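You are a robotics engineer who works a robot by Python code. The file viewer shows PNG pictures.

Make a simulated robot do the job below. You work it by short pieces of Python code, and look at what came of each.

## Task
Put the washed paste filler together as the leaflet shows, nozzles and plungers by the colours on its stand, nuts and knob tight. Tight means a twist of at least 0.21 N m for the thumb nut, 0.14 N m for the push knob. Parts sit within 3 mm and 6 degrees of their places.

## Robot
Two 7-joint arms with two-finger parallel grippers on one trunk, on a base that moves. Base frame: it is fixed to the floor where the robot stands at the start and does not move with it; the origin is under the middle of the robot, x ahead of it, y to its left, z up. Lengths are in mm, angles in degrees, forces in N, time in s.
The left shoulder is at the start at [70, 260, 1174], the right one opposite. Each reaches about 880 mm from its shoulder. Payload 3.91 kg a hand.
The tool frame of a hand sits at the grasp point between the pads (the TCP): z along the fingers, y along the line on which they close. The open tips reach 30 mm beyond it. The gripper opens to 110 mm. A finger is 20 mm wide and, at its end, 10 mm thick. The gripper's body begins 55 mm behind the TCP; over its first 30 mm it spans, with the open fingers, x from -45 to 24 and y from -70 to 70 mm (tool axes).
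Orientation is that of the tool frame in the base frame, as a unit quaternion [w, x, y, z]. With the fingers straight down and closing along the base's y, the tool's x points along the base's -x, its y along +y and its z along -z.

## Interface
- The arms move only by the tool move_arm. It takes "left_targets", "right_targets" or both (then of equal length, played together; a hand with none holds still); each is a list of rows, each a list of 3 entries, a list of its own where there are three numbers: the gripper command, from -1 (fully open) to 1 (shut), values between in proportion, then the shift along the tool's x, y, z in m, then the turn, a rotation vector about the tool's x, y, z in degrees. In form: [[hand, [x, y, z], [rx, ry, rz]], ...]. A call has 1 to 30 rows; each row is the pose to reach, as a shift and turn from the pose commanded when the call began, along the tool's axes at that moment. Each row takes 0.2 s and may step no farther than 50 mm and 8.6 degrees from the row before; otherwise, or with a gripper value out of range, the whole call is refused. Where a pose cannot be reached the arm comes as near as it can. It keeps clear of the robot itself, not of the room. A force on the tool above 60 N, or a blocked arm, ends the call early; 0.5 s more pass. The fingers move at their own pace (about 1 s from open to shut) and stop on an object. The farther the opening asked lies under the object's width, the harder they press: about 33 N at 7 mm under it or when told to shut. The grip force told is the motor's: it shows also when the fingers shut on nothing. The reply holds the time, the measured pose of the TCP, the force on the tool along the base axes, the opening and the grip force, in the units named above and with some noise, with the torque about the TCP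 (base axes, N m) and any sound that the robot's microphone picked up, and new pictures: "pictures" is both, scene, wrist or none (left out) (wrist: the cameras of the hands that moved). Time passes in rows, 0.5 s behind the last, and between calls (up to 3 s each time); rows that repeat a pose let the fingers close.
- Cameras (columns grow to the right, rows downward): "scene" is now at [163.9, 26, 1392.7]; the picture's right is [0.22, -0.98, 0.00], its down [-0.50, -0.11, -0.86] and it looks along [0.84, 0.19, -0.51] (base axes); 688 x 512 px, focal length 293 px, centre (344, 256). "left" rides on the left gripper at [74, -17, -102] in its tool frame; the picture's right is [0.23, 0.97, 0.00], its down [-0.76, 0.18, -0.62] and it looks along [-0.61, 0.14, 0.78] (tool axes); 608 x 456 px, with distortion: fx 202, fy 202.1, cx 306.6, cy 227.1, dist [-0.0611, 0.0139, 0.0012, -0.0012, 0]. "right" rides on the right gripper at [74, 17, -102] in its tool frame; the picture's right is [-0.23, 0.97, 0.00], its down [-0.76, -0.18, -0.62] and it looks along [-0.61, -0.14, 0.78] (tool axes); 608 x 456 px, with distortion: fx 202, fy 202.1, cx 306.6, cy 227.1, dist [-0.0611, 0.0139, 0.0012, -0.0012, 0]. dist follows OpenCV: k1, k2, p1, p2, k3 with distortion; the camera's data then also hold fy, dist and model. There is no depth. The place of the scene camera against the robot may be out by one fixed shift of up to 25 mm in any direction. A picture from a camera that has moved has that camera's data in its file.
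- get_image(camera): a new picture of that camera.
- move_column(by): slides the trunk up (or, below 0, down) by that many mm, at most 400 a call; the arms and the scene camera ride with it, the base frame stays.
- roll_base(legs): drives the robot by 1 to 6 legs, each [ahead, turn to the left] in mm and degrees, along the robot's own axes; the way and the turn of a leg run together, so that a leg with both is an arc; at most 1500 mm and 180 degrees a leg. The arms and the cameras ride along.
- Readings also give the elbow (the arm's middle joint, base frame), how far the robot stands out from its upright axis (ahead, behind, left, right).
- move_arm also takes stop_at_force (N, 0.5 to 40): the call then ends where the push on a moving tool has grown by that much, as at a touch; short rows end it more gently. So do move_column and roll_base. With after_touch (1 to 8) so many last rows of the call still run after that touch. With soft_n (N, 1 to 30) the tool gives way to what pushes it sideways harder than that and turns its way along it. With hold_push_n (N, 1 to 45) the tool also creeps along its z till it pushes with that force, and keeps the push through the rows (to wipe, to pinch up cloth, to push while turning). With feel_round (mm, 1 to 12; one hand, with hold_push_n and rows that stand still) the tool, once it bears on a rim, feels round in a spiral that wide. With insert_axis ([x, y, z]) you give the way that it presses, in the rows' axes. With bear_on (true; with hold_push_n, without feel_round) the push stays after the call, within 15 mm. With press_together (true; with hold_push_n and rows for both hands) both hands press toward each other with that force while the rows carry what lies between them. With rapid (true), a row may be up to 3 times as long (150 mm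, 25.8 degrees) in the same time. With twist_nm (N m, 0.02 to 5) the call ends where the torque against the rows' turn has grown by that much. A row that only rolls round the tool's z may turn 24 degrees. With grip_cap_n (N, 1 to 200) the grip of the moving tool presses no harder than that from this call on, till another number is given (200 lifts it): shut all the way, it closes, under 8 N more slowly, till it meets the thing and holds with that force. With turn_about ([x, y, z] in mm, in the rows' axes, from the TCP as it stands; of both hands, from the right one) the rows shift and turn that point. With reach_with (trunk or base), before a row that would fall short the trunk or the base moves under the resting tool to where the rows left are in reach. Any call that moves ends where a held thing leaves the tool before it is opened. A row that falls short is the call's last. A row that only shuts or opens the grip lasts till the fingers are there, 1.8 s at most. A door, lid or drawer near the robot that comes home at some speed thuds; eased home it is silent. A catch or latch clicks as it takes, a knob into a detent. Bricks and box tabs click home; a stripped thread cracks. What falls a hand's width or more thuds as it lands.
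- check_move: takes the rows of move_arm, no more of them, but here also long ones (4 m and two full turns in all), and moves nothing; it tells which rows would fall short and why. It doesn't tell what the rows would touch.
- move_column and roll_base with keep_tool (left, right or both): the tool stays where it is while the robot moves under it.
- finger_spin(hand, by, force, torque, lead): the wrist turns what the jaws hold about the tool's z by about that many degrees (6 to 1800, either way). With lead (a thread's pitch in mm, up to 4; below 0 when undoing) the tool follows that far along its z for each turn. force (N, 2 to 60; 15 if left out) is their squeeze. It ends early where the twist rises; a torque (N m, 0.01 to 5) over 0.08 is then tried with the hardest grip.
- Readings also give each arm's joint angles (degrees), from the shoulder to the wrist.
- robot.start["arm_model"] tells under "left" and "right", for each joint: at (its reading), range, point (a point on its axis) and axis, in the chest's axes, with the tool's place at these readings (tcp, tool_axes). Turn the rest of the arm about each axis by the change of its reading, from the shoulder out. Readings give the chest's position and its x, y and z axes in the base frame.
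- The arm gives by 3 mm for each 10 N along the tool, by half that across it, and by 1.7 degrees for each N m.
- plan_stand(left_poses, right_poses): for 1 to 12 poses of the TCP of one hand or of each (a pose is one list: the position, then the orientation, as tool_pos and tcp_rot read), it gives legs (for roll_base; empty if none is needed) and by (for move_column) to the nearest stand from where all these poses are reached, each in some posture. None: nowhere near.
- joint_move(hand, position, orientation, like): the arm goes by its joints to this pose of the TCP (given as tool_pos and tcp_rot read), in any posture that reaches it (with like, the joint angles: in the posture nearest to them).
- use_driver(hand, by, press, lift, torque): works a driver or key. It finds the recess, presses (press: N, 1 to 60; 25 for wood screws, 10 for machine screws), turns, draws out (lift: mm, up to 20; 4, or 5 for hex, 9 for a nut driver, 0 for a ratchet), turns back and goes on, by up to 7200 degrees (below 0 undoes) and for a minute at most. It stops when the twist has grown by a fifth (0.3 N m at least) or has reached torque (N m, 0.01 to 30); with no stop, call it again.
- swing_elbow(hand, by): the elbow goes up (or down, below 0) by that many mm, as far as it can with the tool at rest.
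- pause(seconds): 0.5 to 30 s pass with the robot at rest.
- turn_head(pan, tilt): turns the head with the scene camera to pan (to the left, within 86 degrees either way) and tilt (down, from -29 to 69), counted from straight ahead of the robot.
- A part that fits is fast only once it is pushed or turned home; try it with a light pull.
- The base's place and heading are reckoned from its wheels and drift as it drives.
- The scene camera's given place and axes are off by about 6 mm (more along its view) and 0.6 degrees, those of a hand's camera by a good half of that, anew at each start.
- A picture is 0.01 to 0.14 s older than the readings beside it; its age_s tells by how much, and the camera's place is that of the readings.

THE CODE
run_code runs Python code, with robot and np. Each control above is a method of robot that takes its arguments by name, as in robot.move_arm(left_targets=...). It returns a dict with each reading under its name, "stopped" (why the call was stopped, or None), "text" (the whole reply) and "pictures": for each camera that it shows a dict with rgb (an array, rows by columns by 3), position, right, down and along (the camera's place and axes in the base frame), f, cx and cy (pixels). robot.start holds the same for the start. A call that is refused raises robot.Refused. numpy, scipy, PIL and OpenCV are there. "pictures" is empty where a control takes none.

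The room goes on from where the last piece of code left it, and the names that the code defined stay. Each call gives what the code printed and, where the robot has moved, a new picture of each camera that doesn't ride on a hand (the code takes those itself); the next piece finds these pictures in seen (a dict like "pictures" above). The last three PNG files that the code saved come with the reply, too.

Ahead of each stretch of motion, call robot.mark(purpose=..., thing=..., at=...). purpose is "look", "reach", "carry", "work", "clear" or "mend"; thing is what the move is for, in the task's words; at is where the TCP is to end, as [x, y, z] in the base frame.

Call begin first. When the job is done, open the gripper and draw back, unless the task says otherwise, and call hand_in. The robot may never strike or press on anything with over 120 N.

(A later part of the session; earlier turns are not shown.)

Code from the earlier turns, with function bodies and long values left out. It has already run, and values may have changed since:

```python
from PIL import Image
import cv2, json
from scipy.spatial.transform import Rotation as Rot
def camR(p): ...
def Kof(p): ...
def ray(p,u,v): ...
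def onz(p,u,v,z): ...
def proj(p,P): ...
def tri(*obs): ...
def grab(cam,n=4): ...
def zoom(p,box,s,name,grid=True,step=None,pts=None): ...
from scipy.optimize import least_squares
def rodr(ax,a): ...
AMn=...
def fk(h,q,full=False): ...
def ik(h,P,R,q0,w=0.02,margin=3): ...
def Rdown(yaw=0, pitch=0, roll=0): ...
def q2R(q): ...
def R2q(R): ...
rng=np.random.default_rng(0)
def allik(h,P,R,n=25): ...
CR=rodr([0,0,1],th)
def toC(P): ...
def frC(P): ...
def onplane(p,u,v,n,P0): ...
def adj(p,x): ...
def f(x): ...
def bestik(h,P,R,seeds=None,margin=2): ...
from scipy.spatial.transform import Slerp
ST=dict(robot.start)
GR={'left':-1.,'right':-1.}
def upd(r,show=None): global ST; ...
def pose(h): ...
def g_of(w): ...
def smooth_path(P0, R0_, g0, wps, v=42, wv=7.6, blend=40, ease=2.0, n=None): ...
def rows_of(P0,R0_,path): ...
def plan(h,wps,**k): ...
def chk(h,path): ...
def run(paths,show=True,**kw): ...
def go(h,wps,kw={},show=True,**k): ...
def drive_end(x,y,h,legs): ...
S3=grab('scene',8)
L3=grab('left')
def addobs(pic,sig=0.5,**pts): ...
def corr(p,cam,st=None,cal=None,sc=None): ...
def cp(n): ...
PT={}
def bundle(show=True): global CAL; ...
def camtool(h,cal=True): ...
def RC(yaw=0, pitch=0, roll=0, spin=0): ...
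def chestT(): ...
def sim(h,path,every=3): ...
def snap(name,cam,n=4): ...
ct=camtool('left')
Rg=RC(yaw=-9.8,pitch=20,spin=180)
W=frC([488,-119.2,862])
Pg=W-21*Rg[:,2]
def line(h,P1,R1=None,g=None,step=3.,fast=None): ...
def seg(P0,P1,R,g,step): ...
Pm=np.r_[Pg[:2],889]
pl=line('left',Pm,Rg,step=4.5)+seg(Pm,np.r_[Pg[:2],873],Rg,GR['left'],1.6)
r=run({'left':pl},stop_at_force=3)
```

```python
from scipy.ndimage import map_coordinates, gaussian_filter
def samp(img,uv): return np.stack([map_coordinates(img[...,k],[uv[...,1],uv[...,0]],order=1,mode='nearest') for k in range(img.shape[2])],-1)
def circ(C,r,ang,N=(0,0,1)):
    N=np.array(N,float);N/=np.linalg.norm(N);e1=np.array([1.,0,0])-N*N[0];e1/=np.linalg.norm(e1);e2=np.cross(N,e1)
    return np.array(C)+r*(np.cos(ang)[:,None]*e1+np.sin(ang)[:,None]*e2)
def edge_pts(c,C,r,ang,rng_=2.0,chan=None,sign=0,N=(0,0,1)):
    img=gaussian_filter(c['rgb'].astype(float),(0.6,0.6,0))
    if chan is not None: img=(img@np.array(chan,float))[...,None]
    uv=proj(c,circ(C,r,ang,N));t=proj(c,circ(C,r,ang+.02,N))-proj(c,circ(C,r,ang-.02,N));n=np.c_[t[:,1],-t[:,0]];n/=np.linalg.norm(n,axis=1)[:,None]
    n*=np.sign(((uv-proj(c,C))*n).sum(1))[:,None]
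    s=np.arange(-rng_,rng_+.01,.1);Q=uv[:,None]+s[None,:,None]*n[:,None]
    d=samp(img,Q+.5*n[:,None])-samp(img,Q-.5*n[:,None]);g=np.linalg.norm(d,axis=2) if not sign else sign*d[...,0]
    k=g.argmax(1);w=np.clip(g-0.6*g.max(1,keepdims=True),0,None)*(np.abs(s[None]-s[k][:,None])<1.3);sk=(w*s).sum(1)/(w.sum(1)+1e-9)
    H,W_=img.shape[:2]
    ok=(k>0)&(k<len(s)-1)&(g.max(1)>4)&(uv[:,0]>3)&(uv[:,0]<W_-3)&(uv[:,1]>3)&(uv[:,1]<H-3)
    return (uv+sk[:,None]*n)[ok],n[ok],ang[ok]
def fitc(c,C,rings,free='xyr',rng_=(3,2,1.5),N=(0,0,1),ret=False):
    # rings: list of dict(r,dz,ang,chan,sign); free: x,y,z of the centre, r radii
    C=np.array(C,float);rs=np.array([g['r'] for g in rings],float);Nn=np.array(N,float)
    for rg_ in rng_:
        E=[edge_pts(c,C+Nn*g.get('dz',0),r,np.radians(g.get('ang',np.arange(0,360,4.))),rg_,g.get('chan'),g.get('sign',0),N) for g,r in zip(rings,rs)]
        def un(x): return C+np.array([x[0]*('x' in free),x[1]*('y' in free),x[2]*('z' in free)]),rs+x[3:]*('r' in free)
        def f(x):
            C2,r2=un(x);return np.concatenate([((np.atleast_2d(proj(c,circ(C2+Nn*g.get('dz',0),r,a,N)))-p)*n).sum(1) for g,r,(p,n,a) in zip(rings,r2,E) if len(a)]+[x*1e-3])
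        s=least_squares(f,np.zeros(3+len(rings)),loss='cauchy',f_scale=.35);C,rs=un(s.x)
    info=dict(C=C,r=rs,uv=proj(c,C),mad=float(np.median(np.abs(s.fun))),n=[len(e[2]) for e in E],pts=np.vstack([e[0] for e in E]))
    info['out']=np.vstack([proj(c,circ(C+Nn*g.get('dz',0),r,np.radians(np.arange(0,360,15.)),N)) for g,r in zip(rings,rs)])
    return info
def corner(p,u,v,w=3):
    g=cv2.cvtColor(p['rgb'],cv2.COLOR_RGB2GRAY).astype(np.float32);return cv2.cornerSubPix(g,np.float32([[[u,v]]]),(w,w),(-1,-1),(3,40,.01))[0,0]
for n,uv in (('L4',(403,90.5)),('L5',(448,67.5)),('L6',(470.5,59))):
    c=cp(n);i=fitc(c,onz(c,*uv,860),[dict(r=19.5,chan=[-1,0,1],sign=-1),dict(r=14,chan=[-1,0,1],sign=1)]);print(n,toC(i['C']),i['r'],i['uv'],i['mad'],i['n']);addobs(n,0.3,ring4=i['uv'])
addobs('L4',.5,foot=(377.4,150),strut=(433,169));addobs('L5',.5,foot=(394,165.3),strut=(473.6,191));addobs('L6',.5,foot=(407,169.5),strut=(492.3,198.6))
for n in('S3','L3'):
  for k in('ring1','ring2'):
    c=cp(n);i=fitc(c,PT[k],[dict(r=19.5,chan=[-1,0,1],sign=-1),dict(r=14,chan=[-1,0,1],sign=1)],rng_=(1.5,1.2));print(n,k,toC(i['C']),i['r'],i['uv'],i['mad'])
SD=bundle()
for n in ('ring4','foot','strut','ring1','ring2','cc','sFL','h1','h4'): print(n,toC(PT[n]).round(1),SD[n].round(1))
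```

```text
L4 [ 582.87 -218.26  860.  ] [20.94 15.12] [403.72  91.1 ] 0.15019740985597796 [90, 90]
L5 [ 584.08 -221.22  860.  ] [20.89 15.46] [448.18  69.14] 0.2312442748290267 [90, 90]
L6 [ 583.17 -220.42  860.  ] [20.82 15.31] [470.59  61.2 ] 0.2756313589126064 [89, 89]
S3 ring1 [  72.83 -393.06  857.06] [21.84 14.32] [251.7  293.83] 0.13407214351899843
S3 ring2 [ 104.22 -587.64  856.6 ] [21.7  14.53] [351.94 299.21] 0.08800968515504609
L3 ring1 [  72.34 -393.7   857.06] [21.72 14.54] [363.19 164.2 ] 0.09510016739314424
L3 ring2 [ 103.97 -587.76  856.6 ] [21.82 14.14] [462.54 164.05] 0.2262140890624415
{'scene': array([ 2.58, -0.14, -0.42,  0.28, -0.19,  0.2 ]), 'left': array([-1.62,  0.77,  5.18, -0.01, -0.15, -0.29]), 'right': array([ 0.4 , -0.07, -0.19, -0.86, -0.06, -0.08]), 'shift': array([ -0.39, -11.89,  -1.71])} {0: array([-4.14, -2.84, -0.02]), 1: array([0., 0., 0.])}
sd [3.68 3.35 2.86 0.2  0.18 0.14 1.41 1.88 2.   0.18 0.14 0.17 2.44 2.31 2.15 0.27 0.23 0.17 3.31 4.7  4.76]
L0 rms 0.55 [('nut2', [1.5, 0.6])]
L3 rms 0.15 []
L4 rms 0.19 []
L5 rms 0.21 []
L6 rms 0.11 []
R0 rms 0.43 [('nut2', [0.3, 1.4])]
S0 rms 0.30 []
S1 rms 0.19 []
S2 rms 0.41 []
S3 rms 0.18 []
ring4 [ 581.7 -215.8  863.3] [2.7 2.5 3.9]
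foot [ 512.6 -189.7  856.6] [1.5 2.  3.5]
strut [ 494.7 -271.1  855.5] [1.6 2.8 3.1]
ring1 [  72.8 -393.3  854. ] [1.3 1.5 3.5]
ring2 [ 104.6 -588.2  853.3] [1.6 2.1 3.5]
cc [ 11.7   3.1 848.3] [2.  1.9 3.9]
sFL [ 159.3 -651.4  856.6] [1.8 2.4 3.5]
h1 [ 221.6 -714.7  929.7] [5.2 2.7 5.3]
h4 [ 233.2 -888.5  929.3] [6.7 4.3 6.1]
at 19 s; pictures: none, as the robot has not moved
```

```python
def hold(h,g,n=1,dz=0,**kw):
    P,R=pose(h);return run({h:[(P+[0,0,dz],R,g)]*n},**kw)
robot.mark(purpose='carry',thing='drip tray',at=frC([440,-100,990]).round().tolist())
r=hold('left',1,3,dz=1.0)
P,R=pose('left')
snap('L7','left')
r=go('left',[(P+[0,0,30],R),(frC([455,-103,975]),R)],v=22)
snap('L8','left')
a=zoom(L7,(160,0,520,300),2.6,None);b=zoom(L8,(160,0,520,300),2.6,None);Image.fromarray(np.hstack([a,b])).save('a.png')
```

```text
left pos [998.1, 493.4, 885.4] F [0.3, -1.0, 0.1] T [-0.01, -0.06, 0.0] w 2.0 g 32.8 q [-66, 118, 9, 51, -19, 35, -60]
  t 20.1 stopped: None ["left joints allow a turn about the tool's z of: [140.0, -230.0]"]
left pos [970.1, 504.1, 975.1] F [0.7, -0.2, -0.7] T [-0.05, 0.01, 0.02] w 2.0 g 33.1 q [-40, 117, -3, 59, -33, 36, -68]
  t 21.9 stopped: None ["left joints allow a turn about the tool's z of: [180.0, -270.0]"]
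at 22 s; pictures: scene, a.png
```

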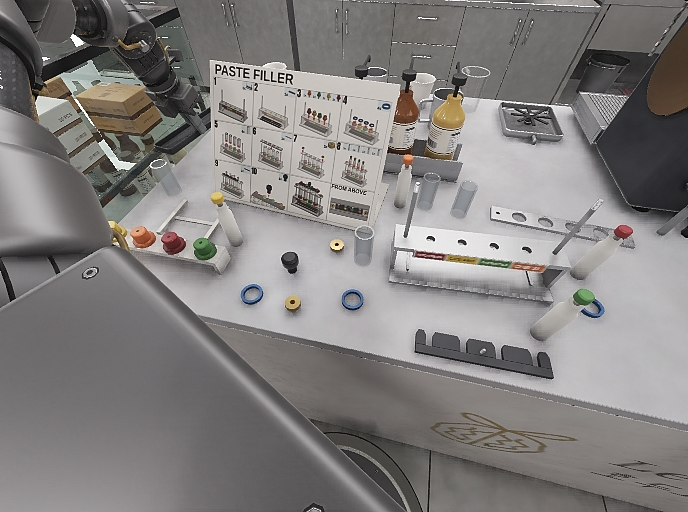

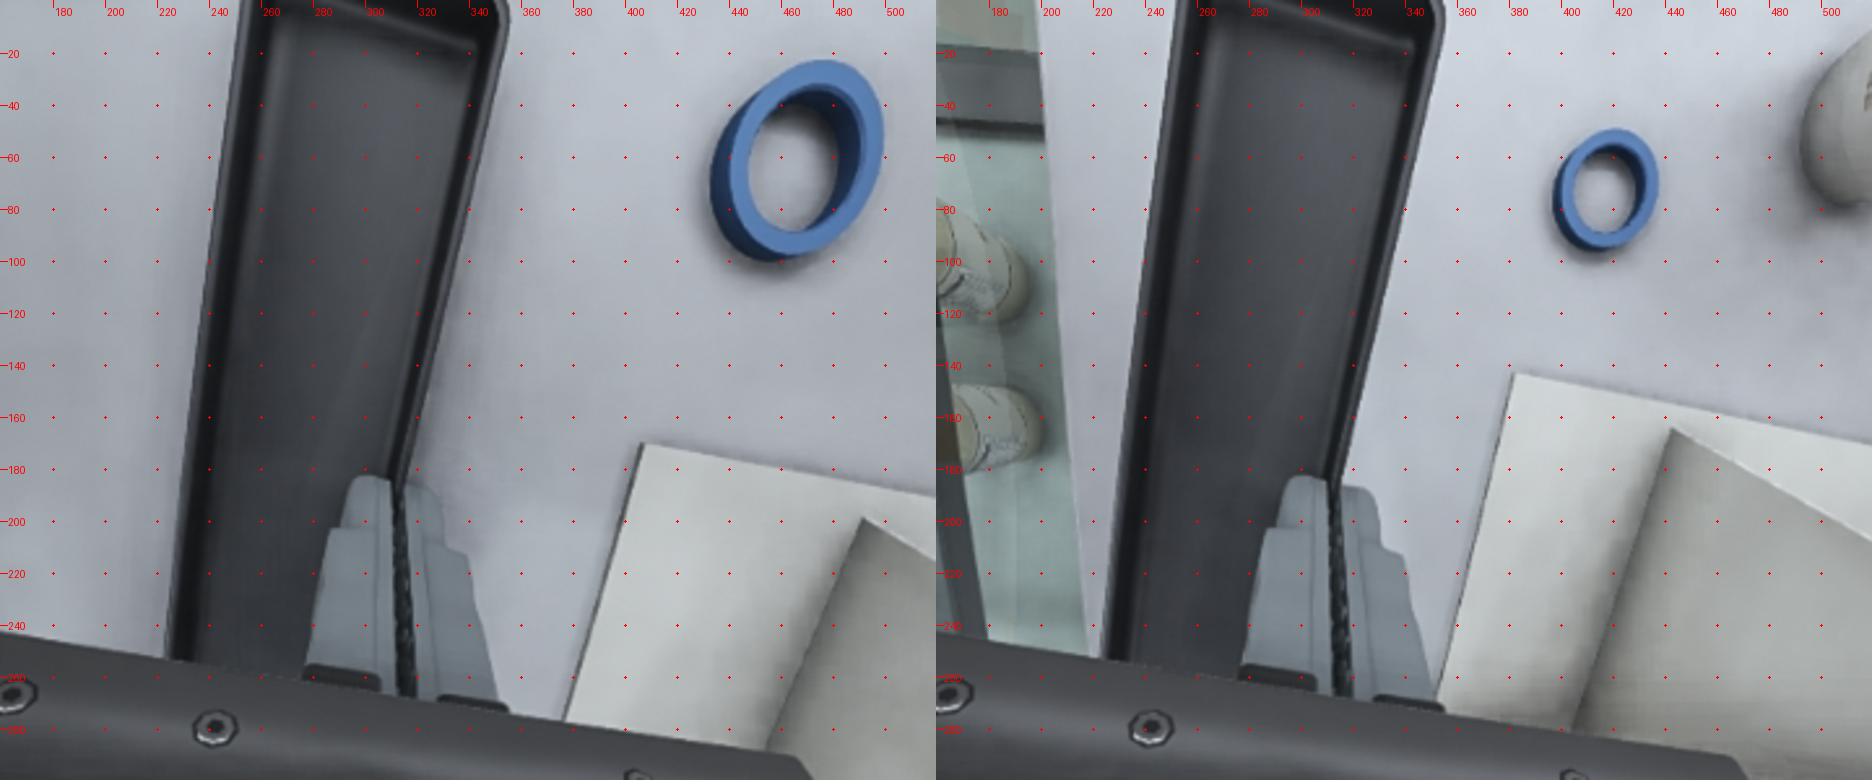

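```python
SO=frC([227.5,-801.5,0]);SYAW=14.2
def SRm(): return rodr([0,0,1],np.radians(SYAW))
def frS(P): return np.array(P,float)@SRm().T+SO
def toS(P): return (np.array(P,float)-SO)@SRm()
def RS(lean=0,yaw=0,pitch=0,roll=0,spin=0):
    return SRm()@rodr([0,1,0],np.radians(-lean))@CR.T@RC(yaw,pitch,roll,spin)
Rt=RS(lean=6,yaw=-90,pitch=20,spin=180)
pl=plan('left',[(frC([335,-95,1045]),RC(yaw=-10,pitch=20,spin=180)),(frC([185,-230,1052]),RC(yaw=-45,pitch=20,spin=180)),(frC([120,-520,1050]),RS(lean=3,yaw=-88,pitch=20,spin=180)),(frS([-106,36,1015]),Rt),(frS([-102,34,940]),Rt)],v=40)
print(len(pl));sim('left',pl);print(chk('left',pl+[(frS([-54,9,891]),Rt,1)]))
```

```text
27
0 [ 447. -102.  980.] err 0.0 [-36. 117.  -5.  62. -35.  34. -69.] elbow [ 122. -166. 1287.] j5 [ 340. -125. 1214.]
3 [ 355.  -98. 1032.] err 0.0 [  2. 119. -30.  84. -43.  27. -72.] elbow [  28. -121. 1339.] j5 [ 252. -113. 1272.]
6 [ 266. -157. 1048.] err 0.0 [ 21. 127. -44. 108. -40.  24. -78.] elbow [ -50. -111. 1375.] j5 [ 166. -143. 1291.]
9 [ 187. -240. 1052.] err 0.0 [ 28. 133. -46. 128. -37.  22. -85.] elbow [ -96. -115. 1394.] j5 [ 101. -195. 1296.]
12 [ 158. -351. 1051.] err 0.0 [ 19. 131. -28. 142. -35.  16. -78.] elbow [ -57. -132. 1406.] j5 [  89. -280. 1297.]
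13 [ 149. -389. 1051.] err 12.8 [  3. 145. -29. 142. -13.  16. -80.] elbow [ -27. -217. 1474.] j5 [ 102. -307. 1300.]
14 [ 141. -427. 1051.] err 24.5 [ -2. 145. -20. 142. -13.  16. -78.] elbow [  -5. -232. 1474.] j5 [ 113. -339. 1302.]
15 [ 132. -464. 1050.] err 32.3 [ -7. 145. -10. 142. -15.  16. -75.] elbow [  19. -248. 1473.] j5 [ 121. -375. 1304.]
16 [ 125. -502. 1050.] err 35.6 [-13. 145.   2. 142. -18.  15. -71.] elbow [  46. -267. 1468.] j5 [ 125. -414. 1304.]
17 [ 121. -540. 1047.] err 33.6 [-20. 145.  16. 142. -22.  12. -65.] elbow [  76. -287. 1458.] j5 [ 124. -455. 1302.]
18 [ 120. -579. 1042.] err 26.6 [-29. 145.  31. 142. -30.   8. -58.] elbow [ 111. -311. 1439.] j5 [ 118. -496. 1296.]
19 [ 120. -617. 1037.] err 15.7 [-39. 145.  48. 142. -41.   4. -50.] elbow [ 149. -335. 1408.] j5 [ 107. -533. 1289.]
20 [ 120. -655. 1031.] err 2.7 [-58. 145.  75. 142. -61.   2. -42.] elbow [ 201. -366. 1339.] j5 [  93. -566. 1282.]
21 [ 119. -694. 1026.] err 23.8 [-64. 145.  82. 139. -64.   1. -45.] elbow [ 215. -373. 1311.] j5 [ 106. -577. 1276.]
22 [ 119. -732. 1021.] err 52.0 [-64. 145.  79. 135. -60.  -0. -49.] elbow [ 215. -373. 1310.] j5 [ 121. -584. 1271.]
23 [ 120. -761. 1007.] err 75.3 [-64. 145.  75. 133. -55.  -2. -53.] elbow [ 216. -373. 1308.] j5 [ 133. -587. 1260.]
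24 [ 121. -774.  978.] err 90.4 [-64. 145.  69. 133. -49.  -5. -56.] elbow [ 217. -372. 1304.] j5 [ 143. -585. 1239.]
25 [ 123. -774.  950.] err 98.7 [-64. 145.  63. 133. -44.  -8. -59.] elbow [ 218. -372. 1302.] j5 [ 150. -580. 1218.]
26 [ 123. -775.  940.] err 101.8 [-64. 145.  61. 133. -42.  -9. -60.] elbow [ 218. -371. 1301.] j5 [ 153. -578. 1211.]
left hand would fall short: row 14, 15, 16, 17, 18, 19, 20, 21, 22, 23, 24, 25, 26, 27, 28 (row 14: joint 2, 4 at its end (1 is at the shoulder); short by 8.0 mm and 1.0 degrees; another posture of the arm reaches the last pose; with reach_with the robot looks for a place from which the rows are in reach)
at 22 s; pictures: scene
```

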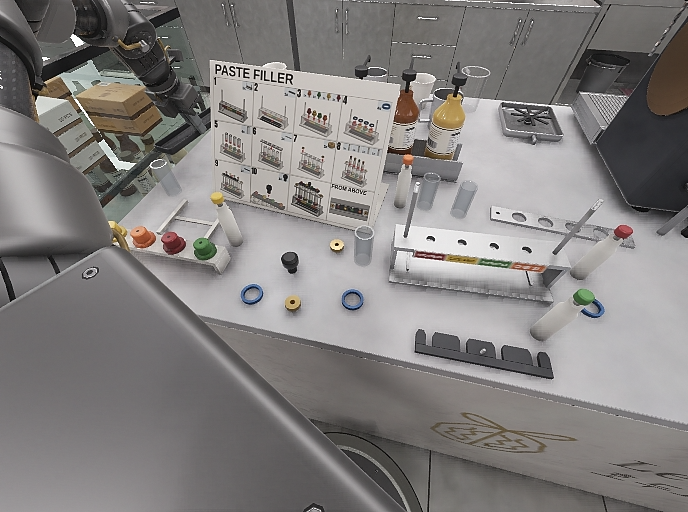

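```python
def manifold(h,P,R,dzc=0,n=60):
    c,A=chestT();c=c+[0,0,dzc];rg=AMn[h]['rg'];out=[]
    for i in range(n):
        q0=np.array([rng.uniform(-10,140),rng.uniform(-20,85),rng.uniform(-140,60),rng.uniform(30,130),rng.uniform(-70,70),rng.uniform(-100,60),rng.uniform(-150,150)])
        q,e=ik(h,A.T@(P-c),A.T@R,q0,w=0.002,margin=2)
        if e<.7 and all(np.abs(q-s).max()>14 for s in out): out.append(q)
    return sorted(out,key=lambda q:fk(h,q,True)[2][3][2])
def showman(h,P,R,dzc=0,n=30):
    c,A=chestT();c=c+[0,0,dzc]
    M=manifold(h,P,R,dzc,n)
    for q in M: print('   ',q.round(0),'elbow',toC(A@fk(h,q,True)[2][3]+c).round(0))
    return M
for dzc in (190,):
  for n,P,R in (('tray view',frS([-104,34,1080]),Rt),('tray in',frS([-54,9,891]),Rt),('h4',frS([-10,-87,965]),RS(lean=28,spin=180)),('nozY',frC([115,-72,925]),RC(pitch=28,spin=180)),('nozG',frC([115,-281,925]),RC(pitch=28,spin=180)),('ring1',frC([65,-393,880]),RC(pitch=15,spin=180))):
    print(dzc,n);showman('left',P,R,dzc)
```

```text
190 tray view
    [ 84.  17. -88. 121. -82. -23. -51.] elbow [ 233. -503. 1322.]
    [  97.   15. -107.  122.  -63.  -20.  -49.] elbow [ 231. -513. 1401.]
    [ 108.   11. -122.  122.  -46.  -18.  -47.] elbow [ 212. -535. 1462.]
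190 tray in
    [ 10. -14.  -8.  94. -16. -90. 144.] elbow [ -88. -547. 1007.]
    [ 11. -13. -16.  94.  17. -90. 118.] elbow [ -89. -548. 1007.]
    [ 11. -14.  -5.  93. -31. -89. 155.] elbow [ -83. -549. 1008.]
    [ 12. -14. -21.  92.  42. -89.  98.] elbow [ -82. -558. 1012.]
    [ 16. -16. -23.  88.  66. -89.  77.] elbow [ -72. -579. 1022.]
    [ 18. -20. -19.  85.  82. -86.  58.] elbow [ -70. -605. 1036.]
    [  38.   12.  -49.   86.  -77.  -54. -115.] elbow [ 113. -473. 1079.]
    [  50.   17.  -70.   88.  -67.  -43. -104.] elbow [ 161. -466. 1129.]
    [ 61.  18. -91.  90. -56. -34. -94.] elbow [ 196. -477. 1184.]
    [  75.   15. -114.   92.  -43.  -26.  -82.] elbow [ 217. -510. 1251.]
    [  88.    4. -140.   94.  -24.  -19.  -67.] elbow [ 210. -573. 1322.]
190 h4
    [ 40.  -8. -50.  72. -10. -98. -94.] elbow [  65. -596. 1091.]
    [  41.   -7.  -58.   72.   19.  -98. -116.] elbow [  65. -598. 1092.]
    [ 41.  -9. -43.  69. -36. -98. -74.] elbow [  66. -605. 1098.]
    [ 52. -13. -43.  53. -82. -90. -29.] elbow [  91. -643. 1154.]
    [ 75. -13. -98.  53. -81. -37.   7.] elbow [ 131. -673. 1264.]
    [  86.  -18. -124.   59.  -69.  -14.   21.] elbow [ 121. -697. 1317.]
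190 nozY
    [   5.   14.   82.  102.   63. -113.   64.] elbow [ -50. -324. 1004.]
    [  21.   12.  104.  105.   13. -108.   87.] elbow [  24. -373. 1020.]
    [  31.   16.  120.  105.  -22. -108.  102.] elbow [  73. -372. 1048.]
    [ -40.   28.   69.  100.  -75.  -30. -120.] elbow [-226. -150. 1111.]
    [ -59.   37.   55.  103.  -52.  -20. -111.] elbow [-242.  -95. 1198.]
    [  96.  126. -138.  105.  -20.  -13.  -96.] elbow [-185.  -47. 1315.]
    [107.  74. 133. 103.  55. -21. -62.] elbow [  97. -120. 1365.]
    [  64.  109. -139.  106.   12.  -12.  -82.] elbow [ -72.  -47. 1386.]
    [144.  80. 109. 104.  43. -17. -68.] elbow [  54.  -92. 1386.]
    [-33. 100. -73. 104.  42. -17. -68.] elbow [  51.  -90. 1387.]
    [158.  80.  99. 104.  39. -16. -69.] elbow [  41.  -85. 1390.]
    [ -5.  99. -94. 104.  36. -15. -71.] elbow [  26.  -78. 1393.]
    [  11.  100. -107.  105.   32.  -15.  -73.] elbow [  12.  -72. 1395.]
    [  28.  101. -119.  105.   28.  -14.  -75.] elbow [  -7.  -65. 1395.]
190 nozG
    [  -6.   -9.   48.  132.   63. -101.   96.] elbow [-170. -446.  984.]
    [ -13.   -2.   37.  132.   77. -101.   95.] elbow [-187. -392.  986.]
    [   7.  -17.   69.  132.   39. -101.   96.] elbow [-119. -522.  996.]
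    [-58.  56.  18. 132. -28. -52. -84.] elbow [-143.  -66. 1226.]
    [-19.  89. -58. 132.  22. -52. -83.] elbow [  30.  -80. 1325.]
    [ -5.  89. -73. 132.  22. -52. -83.] elbow [  31.  -81. 1325.]
    [  21.   89. -100.  132.   23.  -52.  -83.] elbow [  33.  -82. 1326.]
    [  45.   89. -123.  132.   24.  -52.  -83.] elbow [  35.  -83. 1326.]
    [  64.   89. -144.  132.   24.  -52.  -83.] elbow [  38.  -84. 1327.]
190 ring1
    [-26. -10.  21. 133.  22. -90. 160.] elbow [-286. -412. 1013.]
    [-30.   2.   7. 133.  40. -90. 161.] elbow [-273. -336. 1018.]
    [-26.  29. -24. 134.  78. -90. 163.] elbow [-171. -211. 1047.]
    [  3.  60. -46. 134. -76. -64. -17.] elbow [  29. -147. 1156.]
    [ 30.  66. -85. 133. -55. -64. -18.] elbow [  91. -158. 1207.]
    [ 70.   3. 145. 134.  70. -64. -26.] elbow [ 194. -534. 1210.]
    [  45.   66. -105.  133.  -46.  -65.  -18.] elbow [ 117. -171. 1226.]
    [  63.   62. -131.  133.  -31.  -65.  -19.] elbow [ 155. -201. 1252.]
at 22 s; pictures: none, as the robot has not moved
```

```python
def toolpts(pic,P,R,pts): return proj(cp(pic),[P+R@np.array(p,float) for p in pts])
box=[(x,y,z) for x in(-45,24) for y in(-52,52) for z in(-55,-85)]+[(74,-17,-102),(0,0,-135),(0,0,-190),(0,35,28),(0,-35,28)]
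import re
def pose_from_cam(p,h):
    ct=camtool(h,False);R=camR(p)@camR(ct).T;return np.array(p['position'])-R@ct['position'],R
P4,R4=pose_from_cam(L4,'left');print(toC(P4))
zoom(S4,(40,0,230,150),9,'a.png',pts=toolpts('S4',P4,R4,box))
P3,R3_=pose_from_cam(L3,'left')
zoom(S3,(0,0,220,190),7,'b.png',pts=toolpts('S3',P3,R3_,box[:-2]+[(0,55,28),(0,-55,28)]))
```

```text
[440.87 -90.87 983.44]
at 22 s; pictures: a.png, b.png
```

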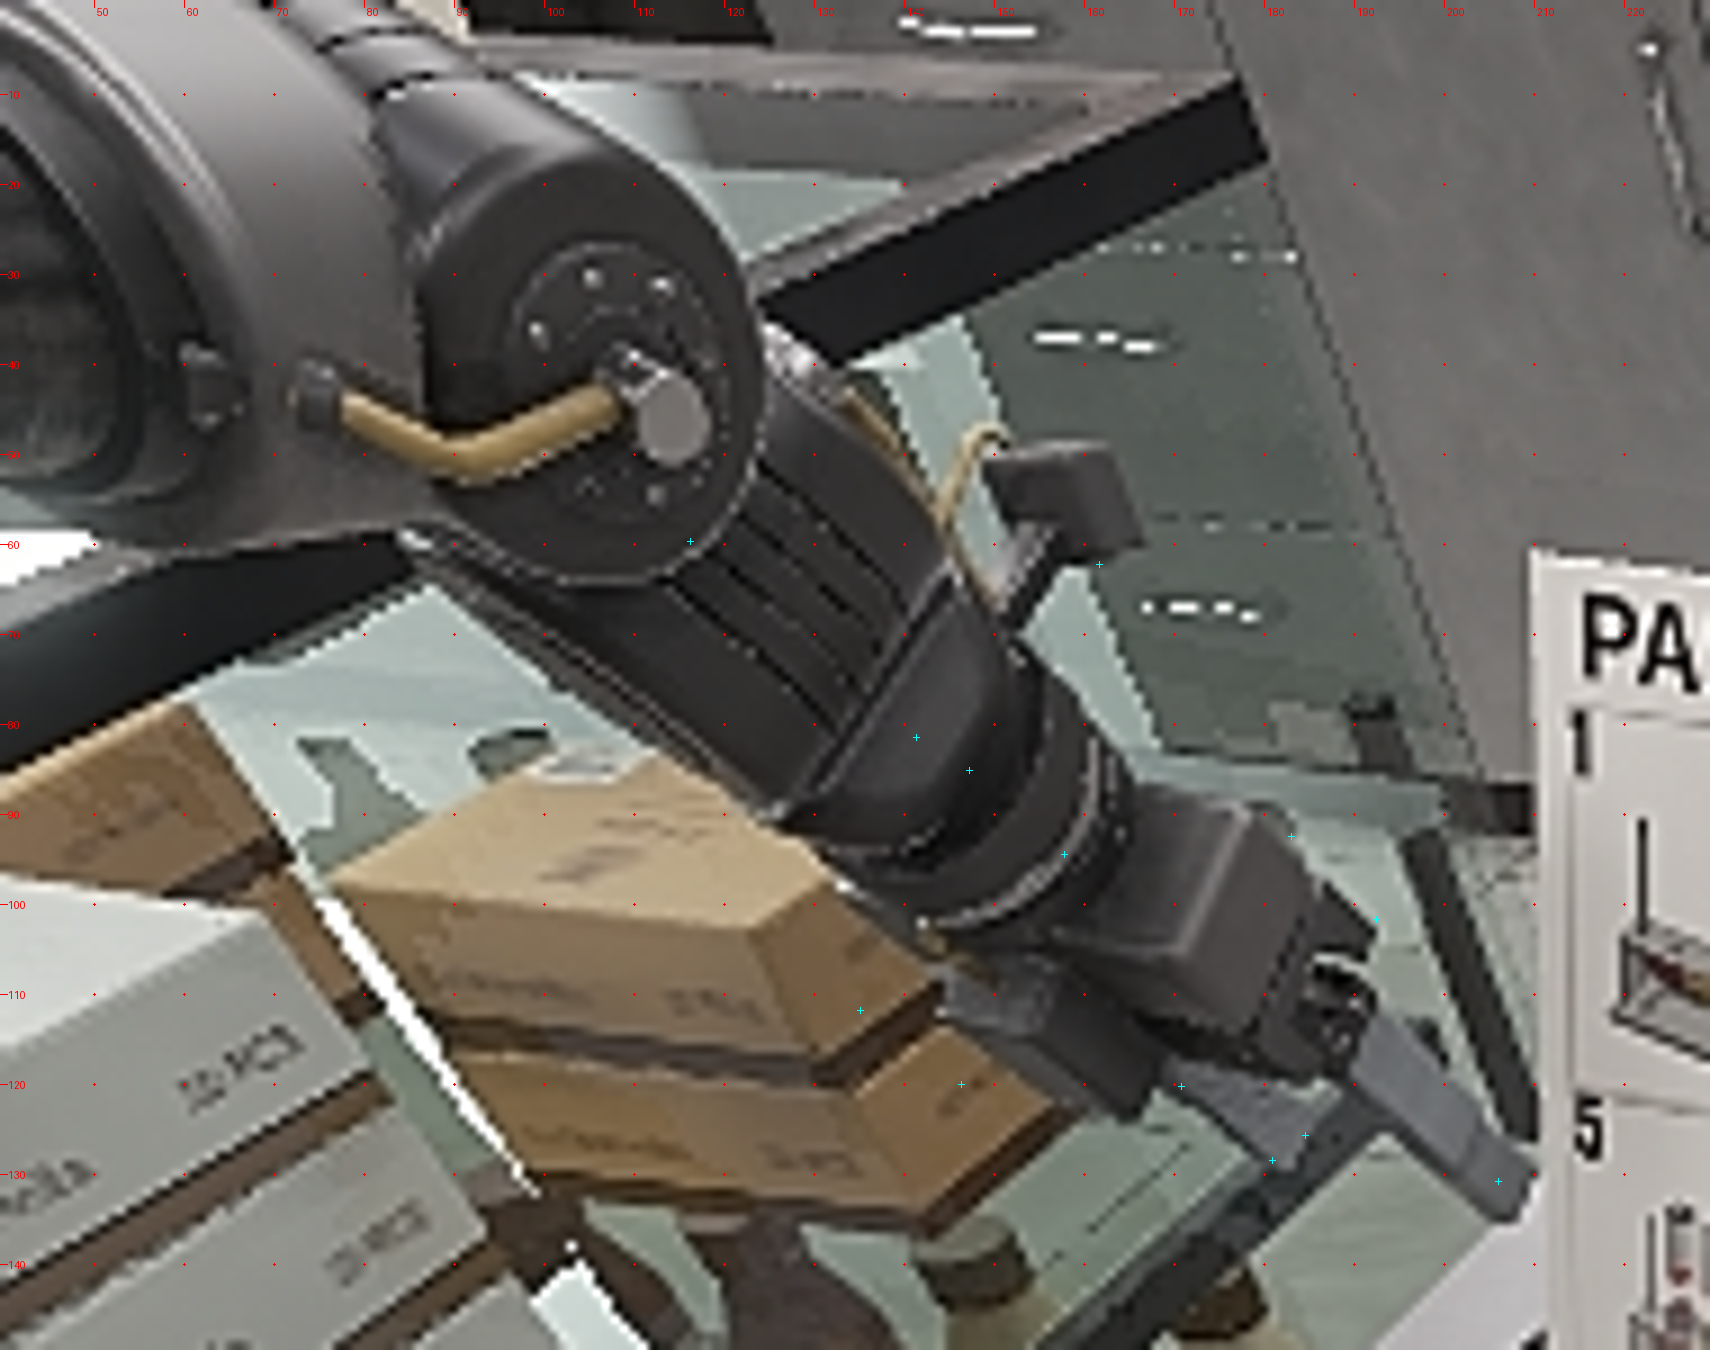

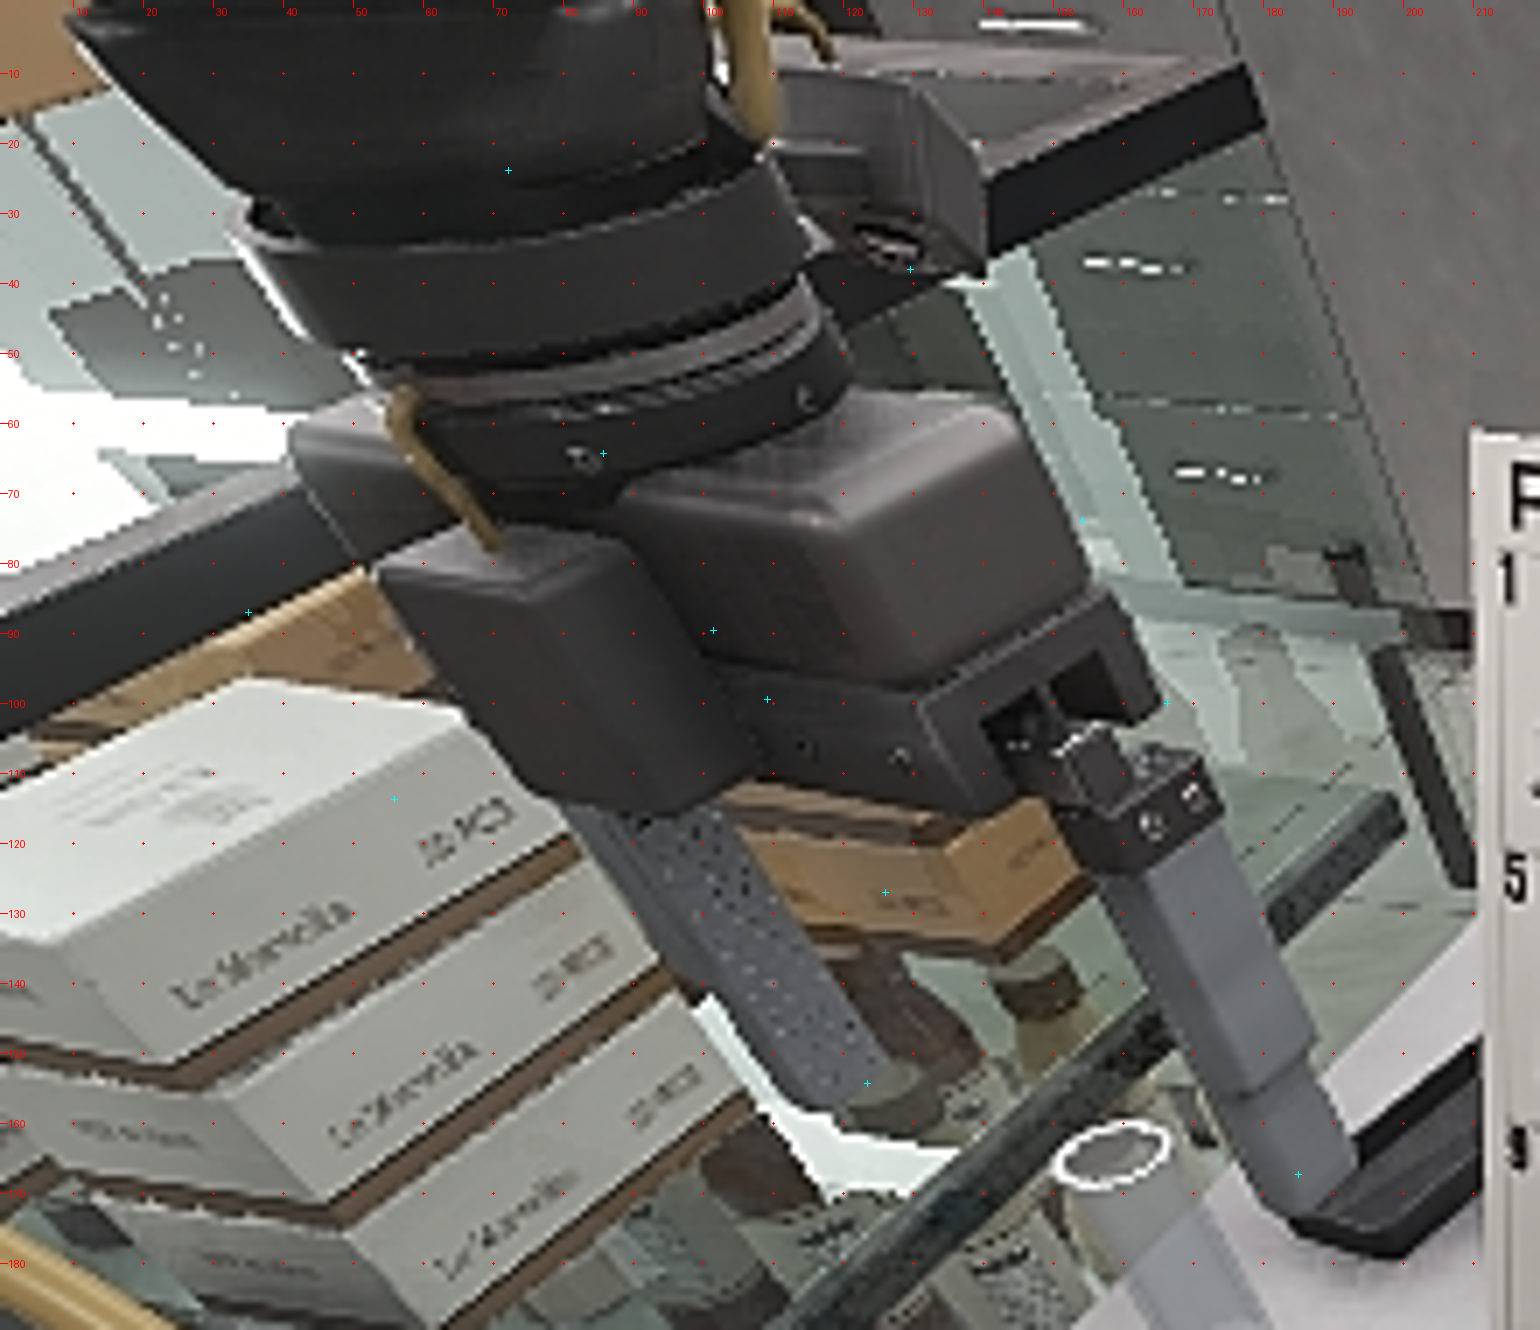

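```python
for dzc in (110,220):
  for n,P,R in (('h4',frS([0,-87,965]),RS(spin=90)),('h1',frS([0,87,965]),RS(spin=-90)),('nozY',frC([125,-72,925]),RC(spin=-90)),('nozG',frC([125,-281,925]),RC(spin=-90)),('ring1',frC([73,-393,882]),RC(spin=-90))):
    print(dzc,n);showman('left',P,R,dzc,22)
```

```text
110 h4
    [  88.  -11. -100.   42.  -82.    5.  -97.] elbow [ 149. -671. 1261.]
110 h1
    [ 88.  20. -98.  96. -82.  -2. 105.] elbow [ 239. -484. 1267.]
    [ 102.   16. -122.   99.  -60.    7.  111.] elbow [ 229. -507. 1344.]
110 nozY
    [  71.  111. -102.  103.  -59.    0.   16.] elbow [ -76.  -46. 1310.]
    [ 55. 110. -95. 104. -50.   3.  19.] elbow [ -58.  -53. 1339.]
    [ 34. 111. -85. 105. -39.   5.  23.] elbow [ -30.  -66. 1370.]
    [ 19. 111. -79. 105. -30.   7.  26.] elbow [  -8.  -78. 1387.]
    [ -4. 114. -69. 106. -15.   9.  31.] elbow [  35. -106. 1409.]
110 nozG
    [-40.  81.  24. 133. -82. -16.  62.] elbow [  19.  -77. 1229.]
    [ 90.  14. 114. 133.  72. -16.  61.] elbow [ 241. -468. 1269.]
    [ 70.  93. -95. 133. -70. -16.  62.] elbow [  36.  -81. 1274.]
    [ 50.  93. -77. 133. -69. -16.  62.] elbow [  38.  -83. 1280.]
    [ 23.  94. -52. 133. -66. -16.  62.] elbow [  42.  -85. 1289.]
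110 ring1
    [  84.   65. -128.  142.  -62.  -35.   94.] elbow [ 168. -195. 1244.]
    [ 88.   0. 134. 142.  62. -35.  71.] elbow [ 216. -560. 1244.]
    [  95.   60. -145.  142.  -51.  -36.   92.] elbow [ 185. -217. 1272.]
220 h4
    [ 41. -18. -18.  54.  -8. -98. 152.] elbow [  43. -643. 1142.]
    [ 41. -19. -23.  53.  15. -98. 134.] elbow [  39. -649. 1143.]
    [ 43. -18. -14.  51. -26. -98. 167.] elbow [  52. -643. 1148.]
    [ 43. -21. -26.  48.  38. -96. 114.] elbow [  37. -664. 1157.]
    [  52.  -16.  -13.   36.  -60.  -89. -161.] elbow [  92. -648. 1190.]
    [  78.  -19. -118.   26.  -68.   16. -100.] elbow [ 109. -697. 1304.]
    [  87.  -18. -145.   46.  -44.   32.  -71.] elbow [ 124. -694. 1347.]
220 h1
    [ 74.  19. -96.  84. -77. -14.  94.] elbow [ 224. -488. 1288.]
    [  91.   12. -130.   90.  -50.    1.  107.] elbow [ 227. -532. 1380.]
    [  98.    5. -145.   92.  -36.    6.  115.] elbow [ 214. -567. 1416.]
220 nozY
    [  14.   17.   96.   92.  -44. -113. -120.] elbow [  -2. -329. 1048.]
    [ 64.  39. 121.  86.  75. -19.  76.] elbow [ 193. -286. 1255.]
    [-61.  67.  35.  89. -61. -10.   4.] elbow [ -78.  -55. 1306.]
    [ 84.  51. 136.  91.  49.  -4.  63.] elbow [ 192. -234. 1347.]
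    [  82.  100. -134.   92.  -38.   -1.   16.] elbow [ -20.  -59. 1376.]
    [ 30.  97. -95.  94. -25.   2.  23.] elbow [  18.  -73. 1401.]
    [ 15.  97. -83.  94. -22.   3.  25.] elbow [  27.  -77. 1406.]
    [-16.  98. -59.  94. -15.   4.  29.] elbow [  47.  -88. 1414.]
    [140.  78. 137.  94.  -7.   5.  33.] elbow [  72. -103. 1420.]
    [-45. 103. -41.  94.  -4.   5.  35.] elbow [  80. -109. 1420.]
220 nozG
    [-13.  78. -23. 118. -62. -27.  47.] elbow [  27.  -91. 1294.]
    [ 14.  83. -57. 118. -53. -25.  49.] elbow [  54.  -98. 1325.]
    [ 28.  84. -74. 118. -50. -25.  50.] elbow [  61. -101. 1332.]
    [  53.   84. -101.  119.  -47.  -25.   51.] elbow [  72. -106. 1343.]
    [  76.   82. -127.  119.  -43.  -24.   52.] elbow [  84. -113. 1354.]
220 ring1
    [ -11.  -18.   45.  124.  -19. -105.  -93.] elbow [-217. -486. 1027.]
    [ -22.    9.    5.  124.   41. -106. -106.] elbow [-211. -316. 1034.]
    [ -20.   24.  -14.  123.   69. -108. -111.] elbow [-157. -250. 1053.]
    [  4.  57. -38. 122. -82. -45.  67.] elbow [  33. -160. 1172.]
    [ 55. -18. 111. 122.  82. -45.  98.] elbow [  94. -628. 1172.]
    [ 27.  64. -73. 123. -64. -42.  69.] elbow [  90. -164. 1226.]
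    [ 68. -11. 130. 123.  62. -42.  95.] elbow [ 153. -607. 1231.]
    [ 41.  65. -93. 123. -56. -41.  71.] elbow [ 117. -174. 1249.]
    [  55.   63. -112.  123.  -48.  -40.   72.] elbow [ 142. -191. 1271.]
    [  76.   55. -145.  124.  -30.  -39.   76.] elbow [ 191. -244. 1309.]
at 22 s; pictures: none, as the robot has not moved
```

```python
dzc=220
M=showman('left',frS([-104,34,1060]),Rt,dzc,30)
print();M2=showman('left',frS([-54,9,891]),Rt,dzc,30)
# tray corners in the tool frame
Pgr,Rgr=frC([481,-117.5,885.4]),Rg
TRc=np.array([Rgr.T@(frC([494.6,-93.7,0])+rodr([0,0,1],np.radians(0.4))@np.array([x,y+2,z])-Pgr) for x in(-114,114) for y in(-27.5,27.5) for z in (853.5,)]);print(TRc)
def jsim(h,qa,qb,dzc=0,held=None,n=12):
    c,A=chestT();c=c+[0,0,dzc]
    for s in np.linspace(0,1,n+1):
        q=np.array(qa)*(1-s)+np.array(qb)*s;P,R,pts,_=fk(h,q,True);P=A@P+c;R=A@R
        print('%.2f'%s,toC(P).round(0),'z_tool',(CR.T@R[:,2]).round(2),'elb',toC(A@pts[3]+c).round(0),'' if held is None else [toC(P+R@t).round(0).astype(int).tolist() for t in held[[0,3]]])
qa=np.array(ST['left_joint angles'])
for qb in M[:3]:
    print(qb.round(0));jsim('left',qa,qb,dzc,TRc,10)
```

```text
[ 75.  18. -86. 117. -82. -30. -58.] elbow [ 224. -495. 1295.]
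    [  97.   12. -119.  119.  -50.  -24.  -52.] elbow [ 226. -531. 1425.]

    [ 10. -12.  -9.  90. -17. -84. 145.] elbow [ -86. -536. 1034.]
    [ 13.  -9.  -8.  87. -43. -83. 170.] elbow [ -59. -527. 1035.]
    [ 10. -17. -14.  88.  32. -83. 101.] elbow [-101. -566. 1043.]
    [ 12. -21. -13.  86.  52. -81.  80.] elbow [-102. -593. 1055.]
    [  33.   11.  -45.   82.  -69.  -56. -128.] elbow [  90. -468. 1090.]
    [  46.   17.  -70.   84.  -61.  -43. -112.] elbow [ 149. -463. 1143.]
    [  55.   18.  -85.   85.  -55.  -37. -103.] elbow [ 176. -471. 1180.]
    [  70.   14. -113.   87.  -41.  -26.  -87.] elbow [ 207. -507. 1253.]
    [  81.    7. -135.   89.  -27.  -20.  -74.] elbow [ 209. -558. 1312.]
[[-109.25   -0.27   -5.82]
 [-109.25  -55.27   -5.82]
 [ 105.     -0.27   72.16]
 [ 105.    -55.27   72.16]]
[ 75.  18. -86. 117. -82. -30. -58.]
0.00 [ 456. -102. 1196.] z_tool [ 0.34 -0.06 -0.94] elb [ 131. -173. 1502.] [[353, -84, 1164], [587, -69, 1164]]
0.10 [ 387.  -57. 1133.] z_tool [ 0.28 -0.06 -0.96] elb [  90. -125. 1470.] [[280, -60, 1107], [507, -4, 1090]]
0.20 [ 324.  -68. 1051.] z_tool [ 0.2  -0.12 -0.97] elb [  61.  -96. 1419.] [[217, -83, 1037], [434, -7, 991]]
0.30 [ 276. -131.  971.] z_tool [ 0.1  -0.22 -0.97] elb [  47.  -89. 1357.] [[168, -148, 970], [378, -76, 894]]
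0.40 [ 243. -232.  912.] z_tool [-0.01 -0.32 -0.95] elb [  52. -105. 1294.] [[134, -241, 923], [340, -193, 821]]
0.50 [ 219. -353.  885.] z_tool [-0.11 -0.39 -0.91] elb [  73. -141. 1240.] [[112, -344, 901], [316, -337, 787]]
0.60 [ 199. -474.  889.] z_tool [-0.19 -0.41 -0.89] elb [ 107. -196. 1203.] [[96, -441, 903], [298, -486, 792]]
0.70 [ 178. -582.  918.] z_tool [-0.22 -0.39 -0.89] elb [ 147. -265. 1190.] [[86, -522, 922], [278, -623, 831]]
0.80 [ 156. -667.  961.] z_tool [-0.18 -0.35 -0.92] elb [ 184. -341. 1202.] [[85, -585, 950], [253, -738, 891]]
0.90 [ 136. -731. 1010.] z_tool [-0.06 -0.32 -0.94] elb [ 212. -420. 1239.] [[96, -632, 985], [223, -828, 961]]
1.00 [ 121. -775. 1060.] z_tool [ 0.12 -0.33 -0.93] elb [ 224. -495. 1295.] [[118, -670, 1028], [188, -894, 1034]]
[  97.   12. -119.  119.  -50.  -24.  -52.]
0.00 [ 456. -102. 1196.] z_tool [ 0.34 -0.06 -0.94] elb [ 131. -173. 1502.] [[353, -84, 1164], [587, -69, 1164]]
0.10 [ 386.  -54. 1131.] z_tool [ 0.31 -0.08 -0.95] elb [  86. -121. 1468.] [[281, -56, 1103], [509, -2, 1090]]
0.20 [ 328.  -74. 1040.] z_tool [ 0.25 -0.17 -0.95] elb [  56.  -93. 1412.] [[222, -88, 1021], [442, -16, 984]]
0.30 [ 290. -157.  954.] z_tool [ 0.17 -0.3  -0.94] elb [  48.  -91. 1345.] [[182, -174, 946], [398, -109, 882]]
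0.40 [ 267. -286.  898.] z_tool [ 0.08 -0.44 -0.9 ] elb [  63. -116. 1281.] [[158, -294, 899], [374, -258, 814]]
0.50 [ 248. -433.  885.] z_tool [-0.02 -0.54 -0.84] elb [  98. -165. 1235.] [[139, -422, 887], [355, -433, 796]]
0.60 [ 221. -571.  907.] z_tool [-0.12 -0.58 -0.81] elb [ 143. -231. 1216.] [[118, -535, 904], [328, -601, 824]]
0.70 [ 184. -678.  950.] z_tool [-0.18 -0.56 -0.81] elb [ 189. -309. 1229.] [[95, -618, 935], [288, -738, 879]]
0.80 [ 146. -746.  994.] z_tool [-0.17 -0.49 -0.85] elb [ 224. -389. 1273.] [[79, -664, 966], [241, -831, 939]]
0.90 [ 120. -775. 1029.] z_tool [-0.07 -0.41 -0.91] elb [ 238. -465. 1342.] [[84, -678, 995], [202, -880, 991]]
1.00 [ 121. -775. 1060.] z_tool [ 0.12 -0.33 -0.93] elb [ 226. -531. 1425.] [[118, -670, 1028], [188, -894, 1034]]
at 22 s; pictures: none, as the robot has not moved
```

```python
def sim2(h,path,q=None,dzc=0,every=3,quiet=False):
    c,A=chestT();c=c+[0,0,dzc];q=np.array(ST[h+'_joint angles'] if q is None else q,float);worst=0
    for i,(P,R,g) in enumerate(path):
        q,e=ik(h,A.T@(P-c),A.T@R,q,w=0.02,margin=1);worst=max(worst,e)
        if not quiet and (i%every==0 or i==len(path)-1):
            pts=fk(h,q,True)[2];print(i,toC(P).round(0),'err %.1f'%e,q.round(0),'elbow',toC(A@pts[3]+c).round(0))
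    return q,worst
P0,R0_=pose('left')
for dzc in (240,):
  for name,wps in dict(
    a=[(frC([300,-110,1040]),RC(yaw=-15,pitch=20,spin=180)),(frC([205,-260,1030]),RC(yaw=-55,pitch=20,spin=180)),(frC([140,-520,1030]),RS(lean=3,yaw=-88,pitch=20,spin=180)),(frS([-106,36,1015]),Rt),(frS([-102,34,940]),Rt),(frS([-54,9,891]),Rt)],
    b=[(frC([250,-110,1040]),RC(yaw=-15,pitch=20,spin=180)),(frC([130,-200,1000]),RC(yaw=-75,pitch=20,spin=180)),(frC([110,-400,1030]),RS(lean=3,yaw=-88,pitch=20,spin=180)),(frS([-106,36,1015]),Rt),(frS([-102,34,940]),Rt),(frS([-54,9,891]),Rt)]).items():
    print(name);pl=smooth_path(P0+[0,0,dzc],R0_,1,wps,v=40);sim2('left',pl,dzc=dzc,every=2)
```

```text
a
0 [ 449. -102. 1208.] err 0.0 [-39. 116.  -4.  61. -33.  34. -69.] elbow [ 125. -166. 1520.]
2 [ 402. -105. 1156.] err 0.0 [-28. 109. -12.  73. -33.  23. -72.] elbow [  92. -130. 1503.]
4 [ 350. -107. 1096.] err 0.0 [-15. 105. -29.  84. -26.  14. -73.] elbow [  66. -107. 1485.]
6 [ 300. -120. 1046.] err 0.0 [-13. 104. -42.  91. -15.   8. -75.] elbow [  58. -100. 1476.]
8 [ 262. -170. 1036.] err 0.0 [-14. 106. -45. 102.  -9.   4. -85.] elbow [  59. -102. 1485.]
10 [ 226. -227. 1032.] err 0.0 [-15. 106. -44. 111.  -9.  -0. -97.] elbow [  62. -105. 1487.]
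12 [ 197. -292. 1030.] err 0.0 [ -18.  103.  -35.  120.  -17.   -7. -105.] elbow [  64. -102. 1468.]
14 [ 178. -370. 1030.] err 0.0 [  -8.   86.  -23.  127.  -46.  -18. -106.] elbow [  46.  -89. 1371.]
16 [ 158. -447. 1030.] err 0.0 [ 14.  69. -29. 132. -71. -25. -99.] elbow [  69. -132. 1272.]
18 [ 141. -524. 1029.] err 0.0 [ 32.  56. -45. 134. -83. -30. -89.] elbow [ 121. -206. 1230.]
20 [ 133. -603. 1025.] err 0.0 [ 49.  45. -66. 131. -83. -35. -78.] elbow [ 174. -293. 1232.]
22 [ 127. -683. 1020.] err 0.0 [ 57.  32. -76. 123. -83. -38. -71.] elbow [ 198. -384. 1234.]
24 [ 121. -756. 1010.] err 0.0 [ 59.  21. -78. 112. -82. -41. -72.] elbow [ 195. -457. 1227.]
26 [ 128. -777.  949.] err 0.0 [ 53.  19. -81. 100. -68. -44. -89.] elbow [ 175. -459. 1196.]
28 [ 166. -793.  898.] err 0.0 [  52.   18.  -84.   85.  -53.  -38. -106.] elbow [ 167. -466. 1186.]
29 [ 173. -796.  891.] err 0.0 [  52.   17.  -84.   82.  -52.  -37. -108.] elbow [ 166. -470. 1185.]
b
0 [ 448. -102. 1209.] err 0.0 [-38. 116.  -4.  61. -34.  33. -69.] elbow [ 124. -166. 1521.]
2 [ 395. -104. 1164.] err 0.0 [-22. 109. -15.  76. -34.  22. -72.] elbow [  84. -126. 1510.]
4 [ 334. -107. 1112.] err 0.0 [ -8. 108. -38.  88. -24.  13. -71.] elbow [  54. -105. 1506.]
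6 [ 274. -109. 1061.] err 0.0 [ -4. 108. -54.  96. -11.   6. -71.] elbow [  44.  -98. 1501.]
8 [ 232. -124. 1034.] err 0.0 [ -5. 107. -62. 101.  -2.   4. -81.] elbow [  43.  -95. 1495.]
10 [ 202. -146. 1024.] err 0.0 [ -7. 107. -64. 104.   3.   6. -96.] elbow [  44.  -96. 1494.]
12 [ 171. -169. 1014.] err 0.0 [ -10.  107.  -65.  107.    4.    7. -110.] elbow [  47.  -97. 1490.]
14 [ 142. -192. 1004.] err 0.0 [ -12.  106.  -63.  110.    3.    7. -125.] elbow [  50.  -97. 1484.]
16 [ 125. -249. 1007.] err 0.0 [ -12.  105.  -57.  119.   -4.   -0. -131.] elbow [  52.  -97. 1478.]
18 [ 117. -327. 1019.] err 0.0 [ -11.  100.  -46.  129.  -18.  -13. -127.] elbow [  51.  -92. 1449.]
20 [ 111. -405. 1028.] err 0.0 [   3.   84.  -36.  137.  -48.  -25. -115.] elbow [  49.  -94. 1352.]
22 [ 112. -485. 1027.] err 0.0 [ 24.  64. -43. 140. -75. -32. -95.] elbow [  91. -161. 1252.]
24 [ 114. -564. 1023.] err 0.0 [ 43.  50. -62. 137. -83. -37. -79.] elbow [ 153. -253. 1229.]
26 [ 116. -643. 1020.] err 0.0 [ 55.  37. -75. 129. -83. -39. -70.] elbow [ 192. -346. 1234.]
28 [ 118. -723. 1017.] err 0.0 [ 59.  25. -79. 118. -83. -40. -69.] elbow [ 200. -429. 1234.]
30 [ 121. -772.  985.] err 0.0 [ 57.  19. -80. 106. -76. -42. -79.] elbow [ 186. -466. 1215.]
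32 [ 146. -785.  918.] err 0.0 [ 52.  19. -83.  92. -58. -41. -99.] elbow [ 171. -460. 1190.]
34 [ 173. -796.  891.] err 0.0 [  52.   17.  -85.   82.  -51.  -37. -108.] elbow [ 167. -470. 1187.]
at 22 s; pictures: none, as the robot has not moved
```

```python
robot.mark(purpose='carry',thing='drip tray',at=frS([-102,34,940]).round().tolist())
r=upd(robot.move_column(by=240),'left');print(r['chest position'],toC(r['left_tool_pos']))
pl=plan('left',[(frC([290,-125,1095]),RC(yaw=-20,pitch=20,spin=180)),(frC([205,-260,1048]),RC(yaw=-55,pitch=20,spin=180)),(frC([138,-520,1035]),RS(lean=3,yaw=-88,pitch=20,spin=180)),(frS([-106,36,1010]),Rt),(frS([-102,34,940]),Rt)],v=41)
print(len(pl));sim2('left',pl);print(chk('left',pl+[(frS([-54,9,891]),Rt,1)]))
```

```text
left pos [970.5, 505.2, 1213.9] F [0.4, -1.0, -1.5] T [-0.02, 0.01, -0.01] w 2.0 g 33.0 q [-42, 117, -2, 58, -34, 35, -69]
  t 25.5 stopped: None []
[309.8, -146.2, 1414.7] [ 455.8  -101.11 1213.9 ]
27
0 [ 448. -102. 1208.] err 0.0 [-39. 116.  -2.  61. -34.  33. -70.] elbow [ 124. -165. 1521.]
3 [ 360. -115. 1145.] err 0.0 [-11. 109. -28.  84. -31.  18. -74.] elbow [  62. -111. 1514.]
6 [ 276. -148. 1087.] err 0.0 [ -3. 110. -51. 101. -15.   8. -80.] elbow [  42. -101. 1519.]
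9 [ 222. -232. 1058.] err 0.0 [ -6. 107. -49. 114. -14.   0. -98.] elbow [  48.  -99. 1503.]
12 [ 185. -337. 1044.] err 0.0 [  -6.   96.  -33.  125.  -33.  -13. -105.] elbow [  51.  -90. 1432.]
15 [ 155. -452. 1038.] err 0.0 [ 19.  70. -34. 133. -71. -25. -98.] elbow [  77. -135. 1283.]
18 [ 134. -568. 1030.] err 0.0 [ 43.  50. -59. 133. -83. -33. -82.] elbow [ 153. -253. 1234.]
21 [ 126. -686. 1019.] err 0.0 [ 56.  31. -75. 122. -83. -39. -72.] elbow [ 195. -385. 1231.]
24 [ 121. -773.  979.] err 0.0 [ 55.  19. -78. 104. -75. -44. -82.] elbow [ 179. -463. 1206.]
26 [ 123. -775.  940.] err 0.0 [ 51.  20. -80.  99. -66. -45. -92.] elbow [ 167. -454. 1188.]
every row is in reach
at 25 s; pictures: scene
```

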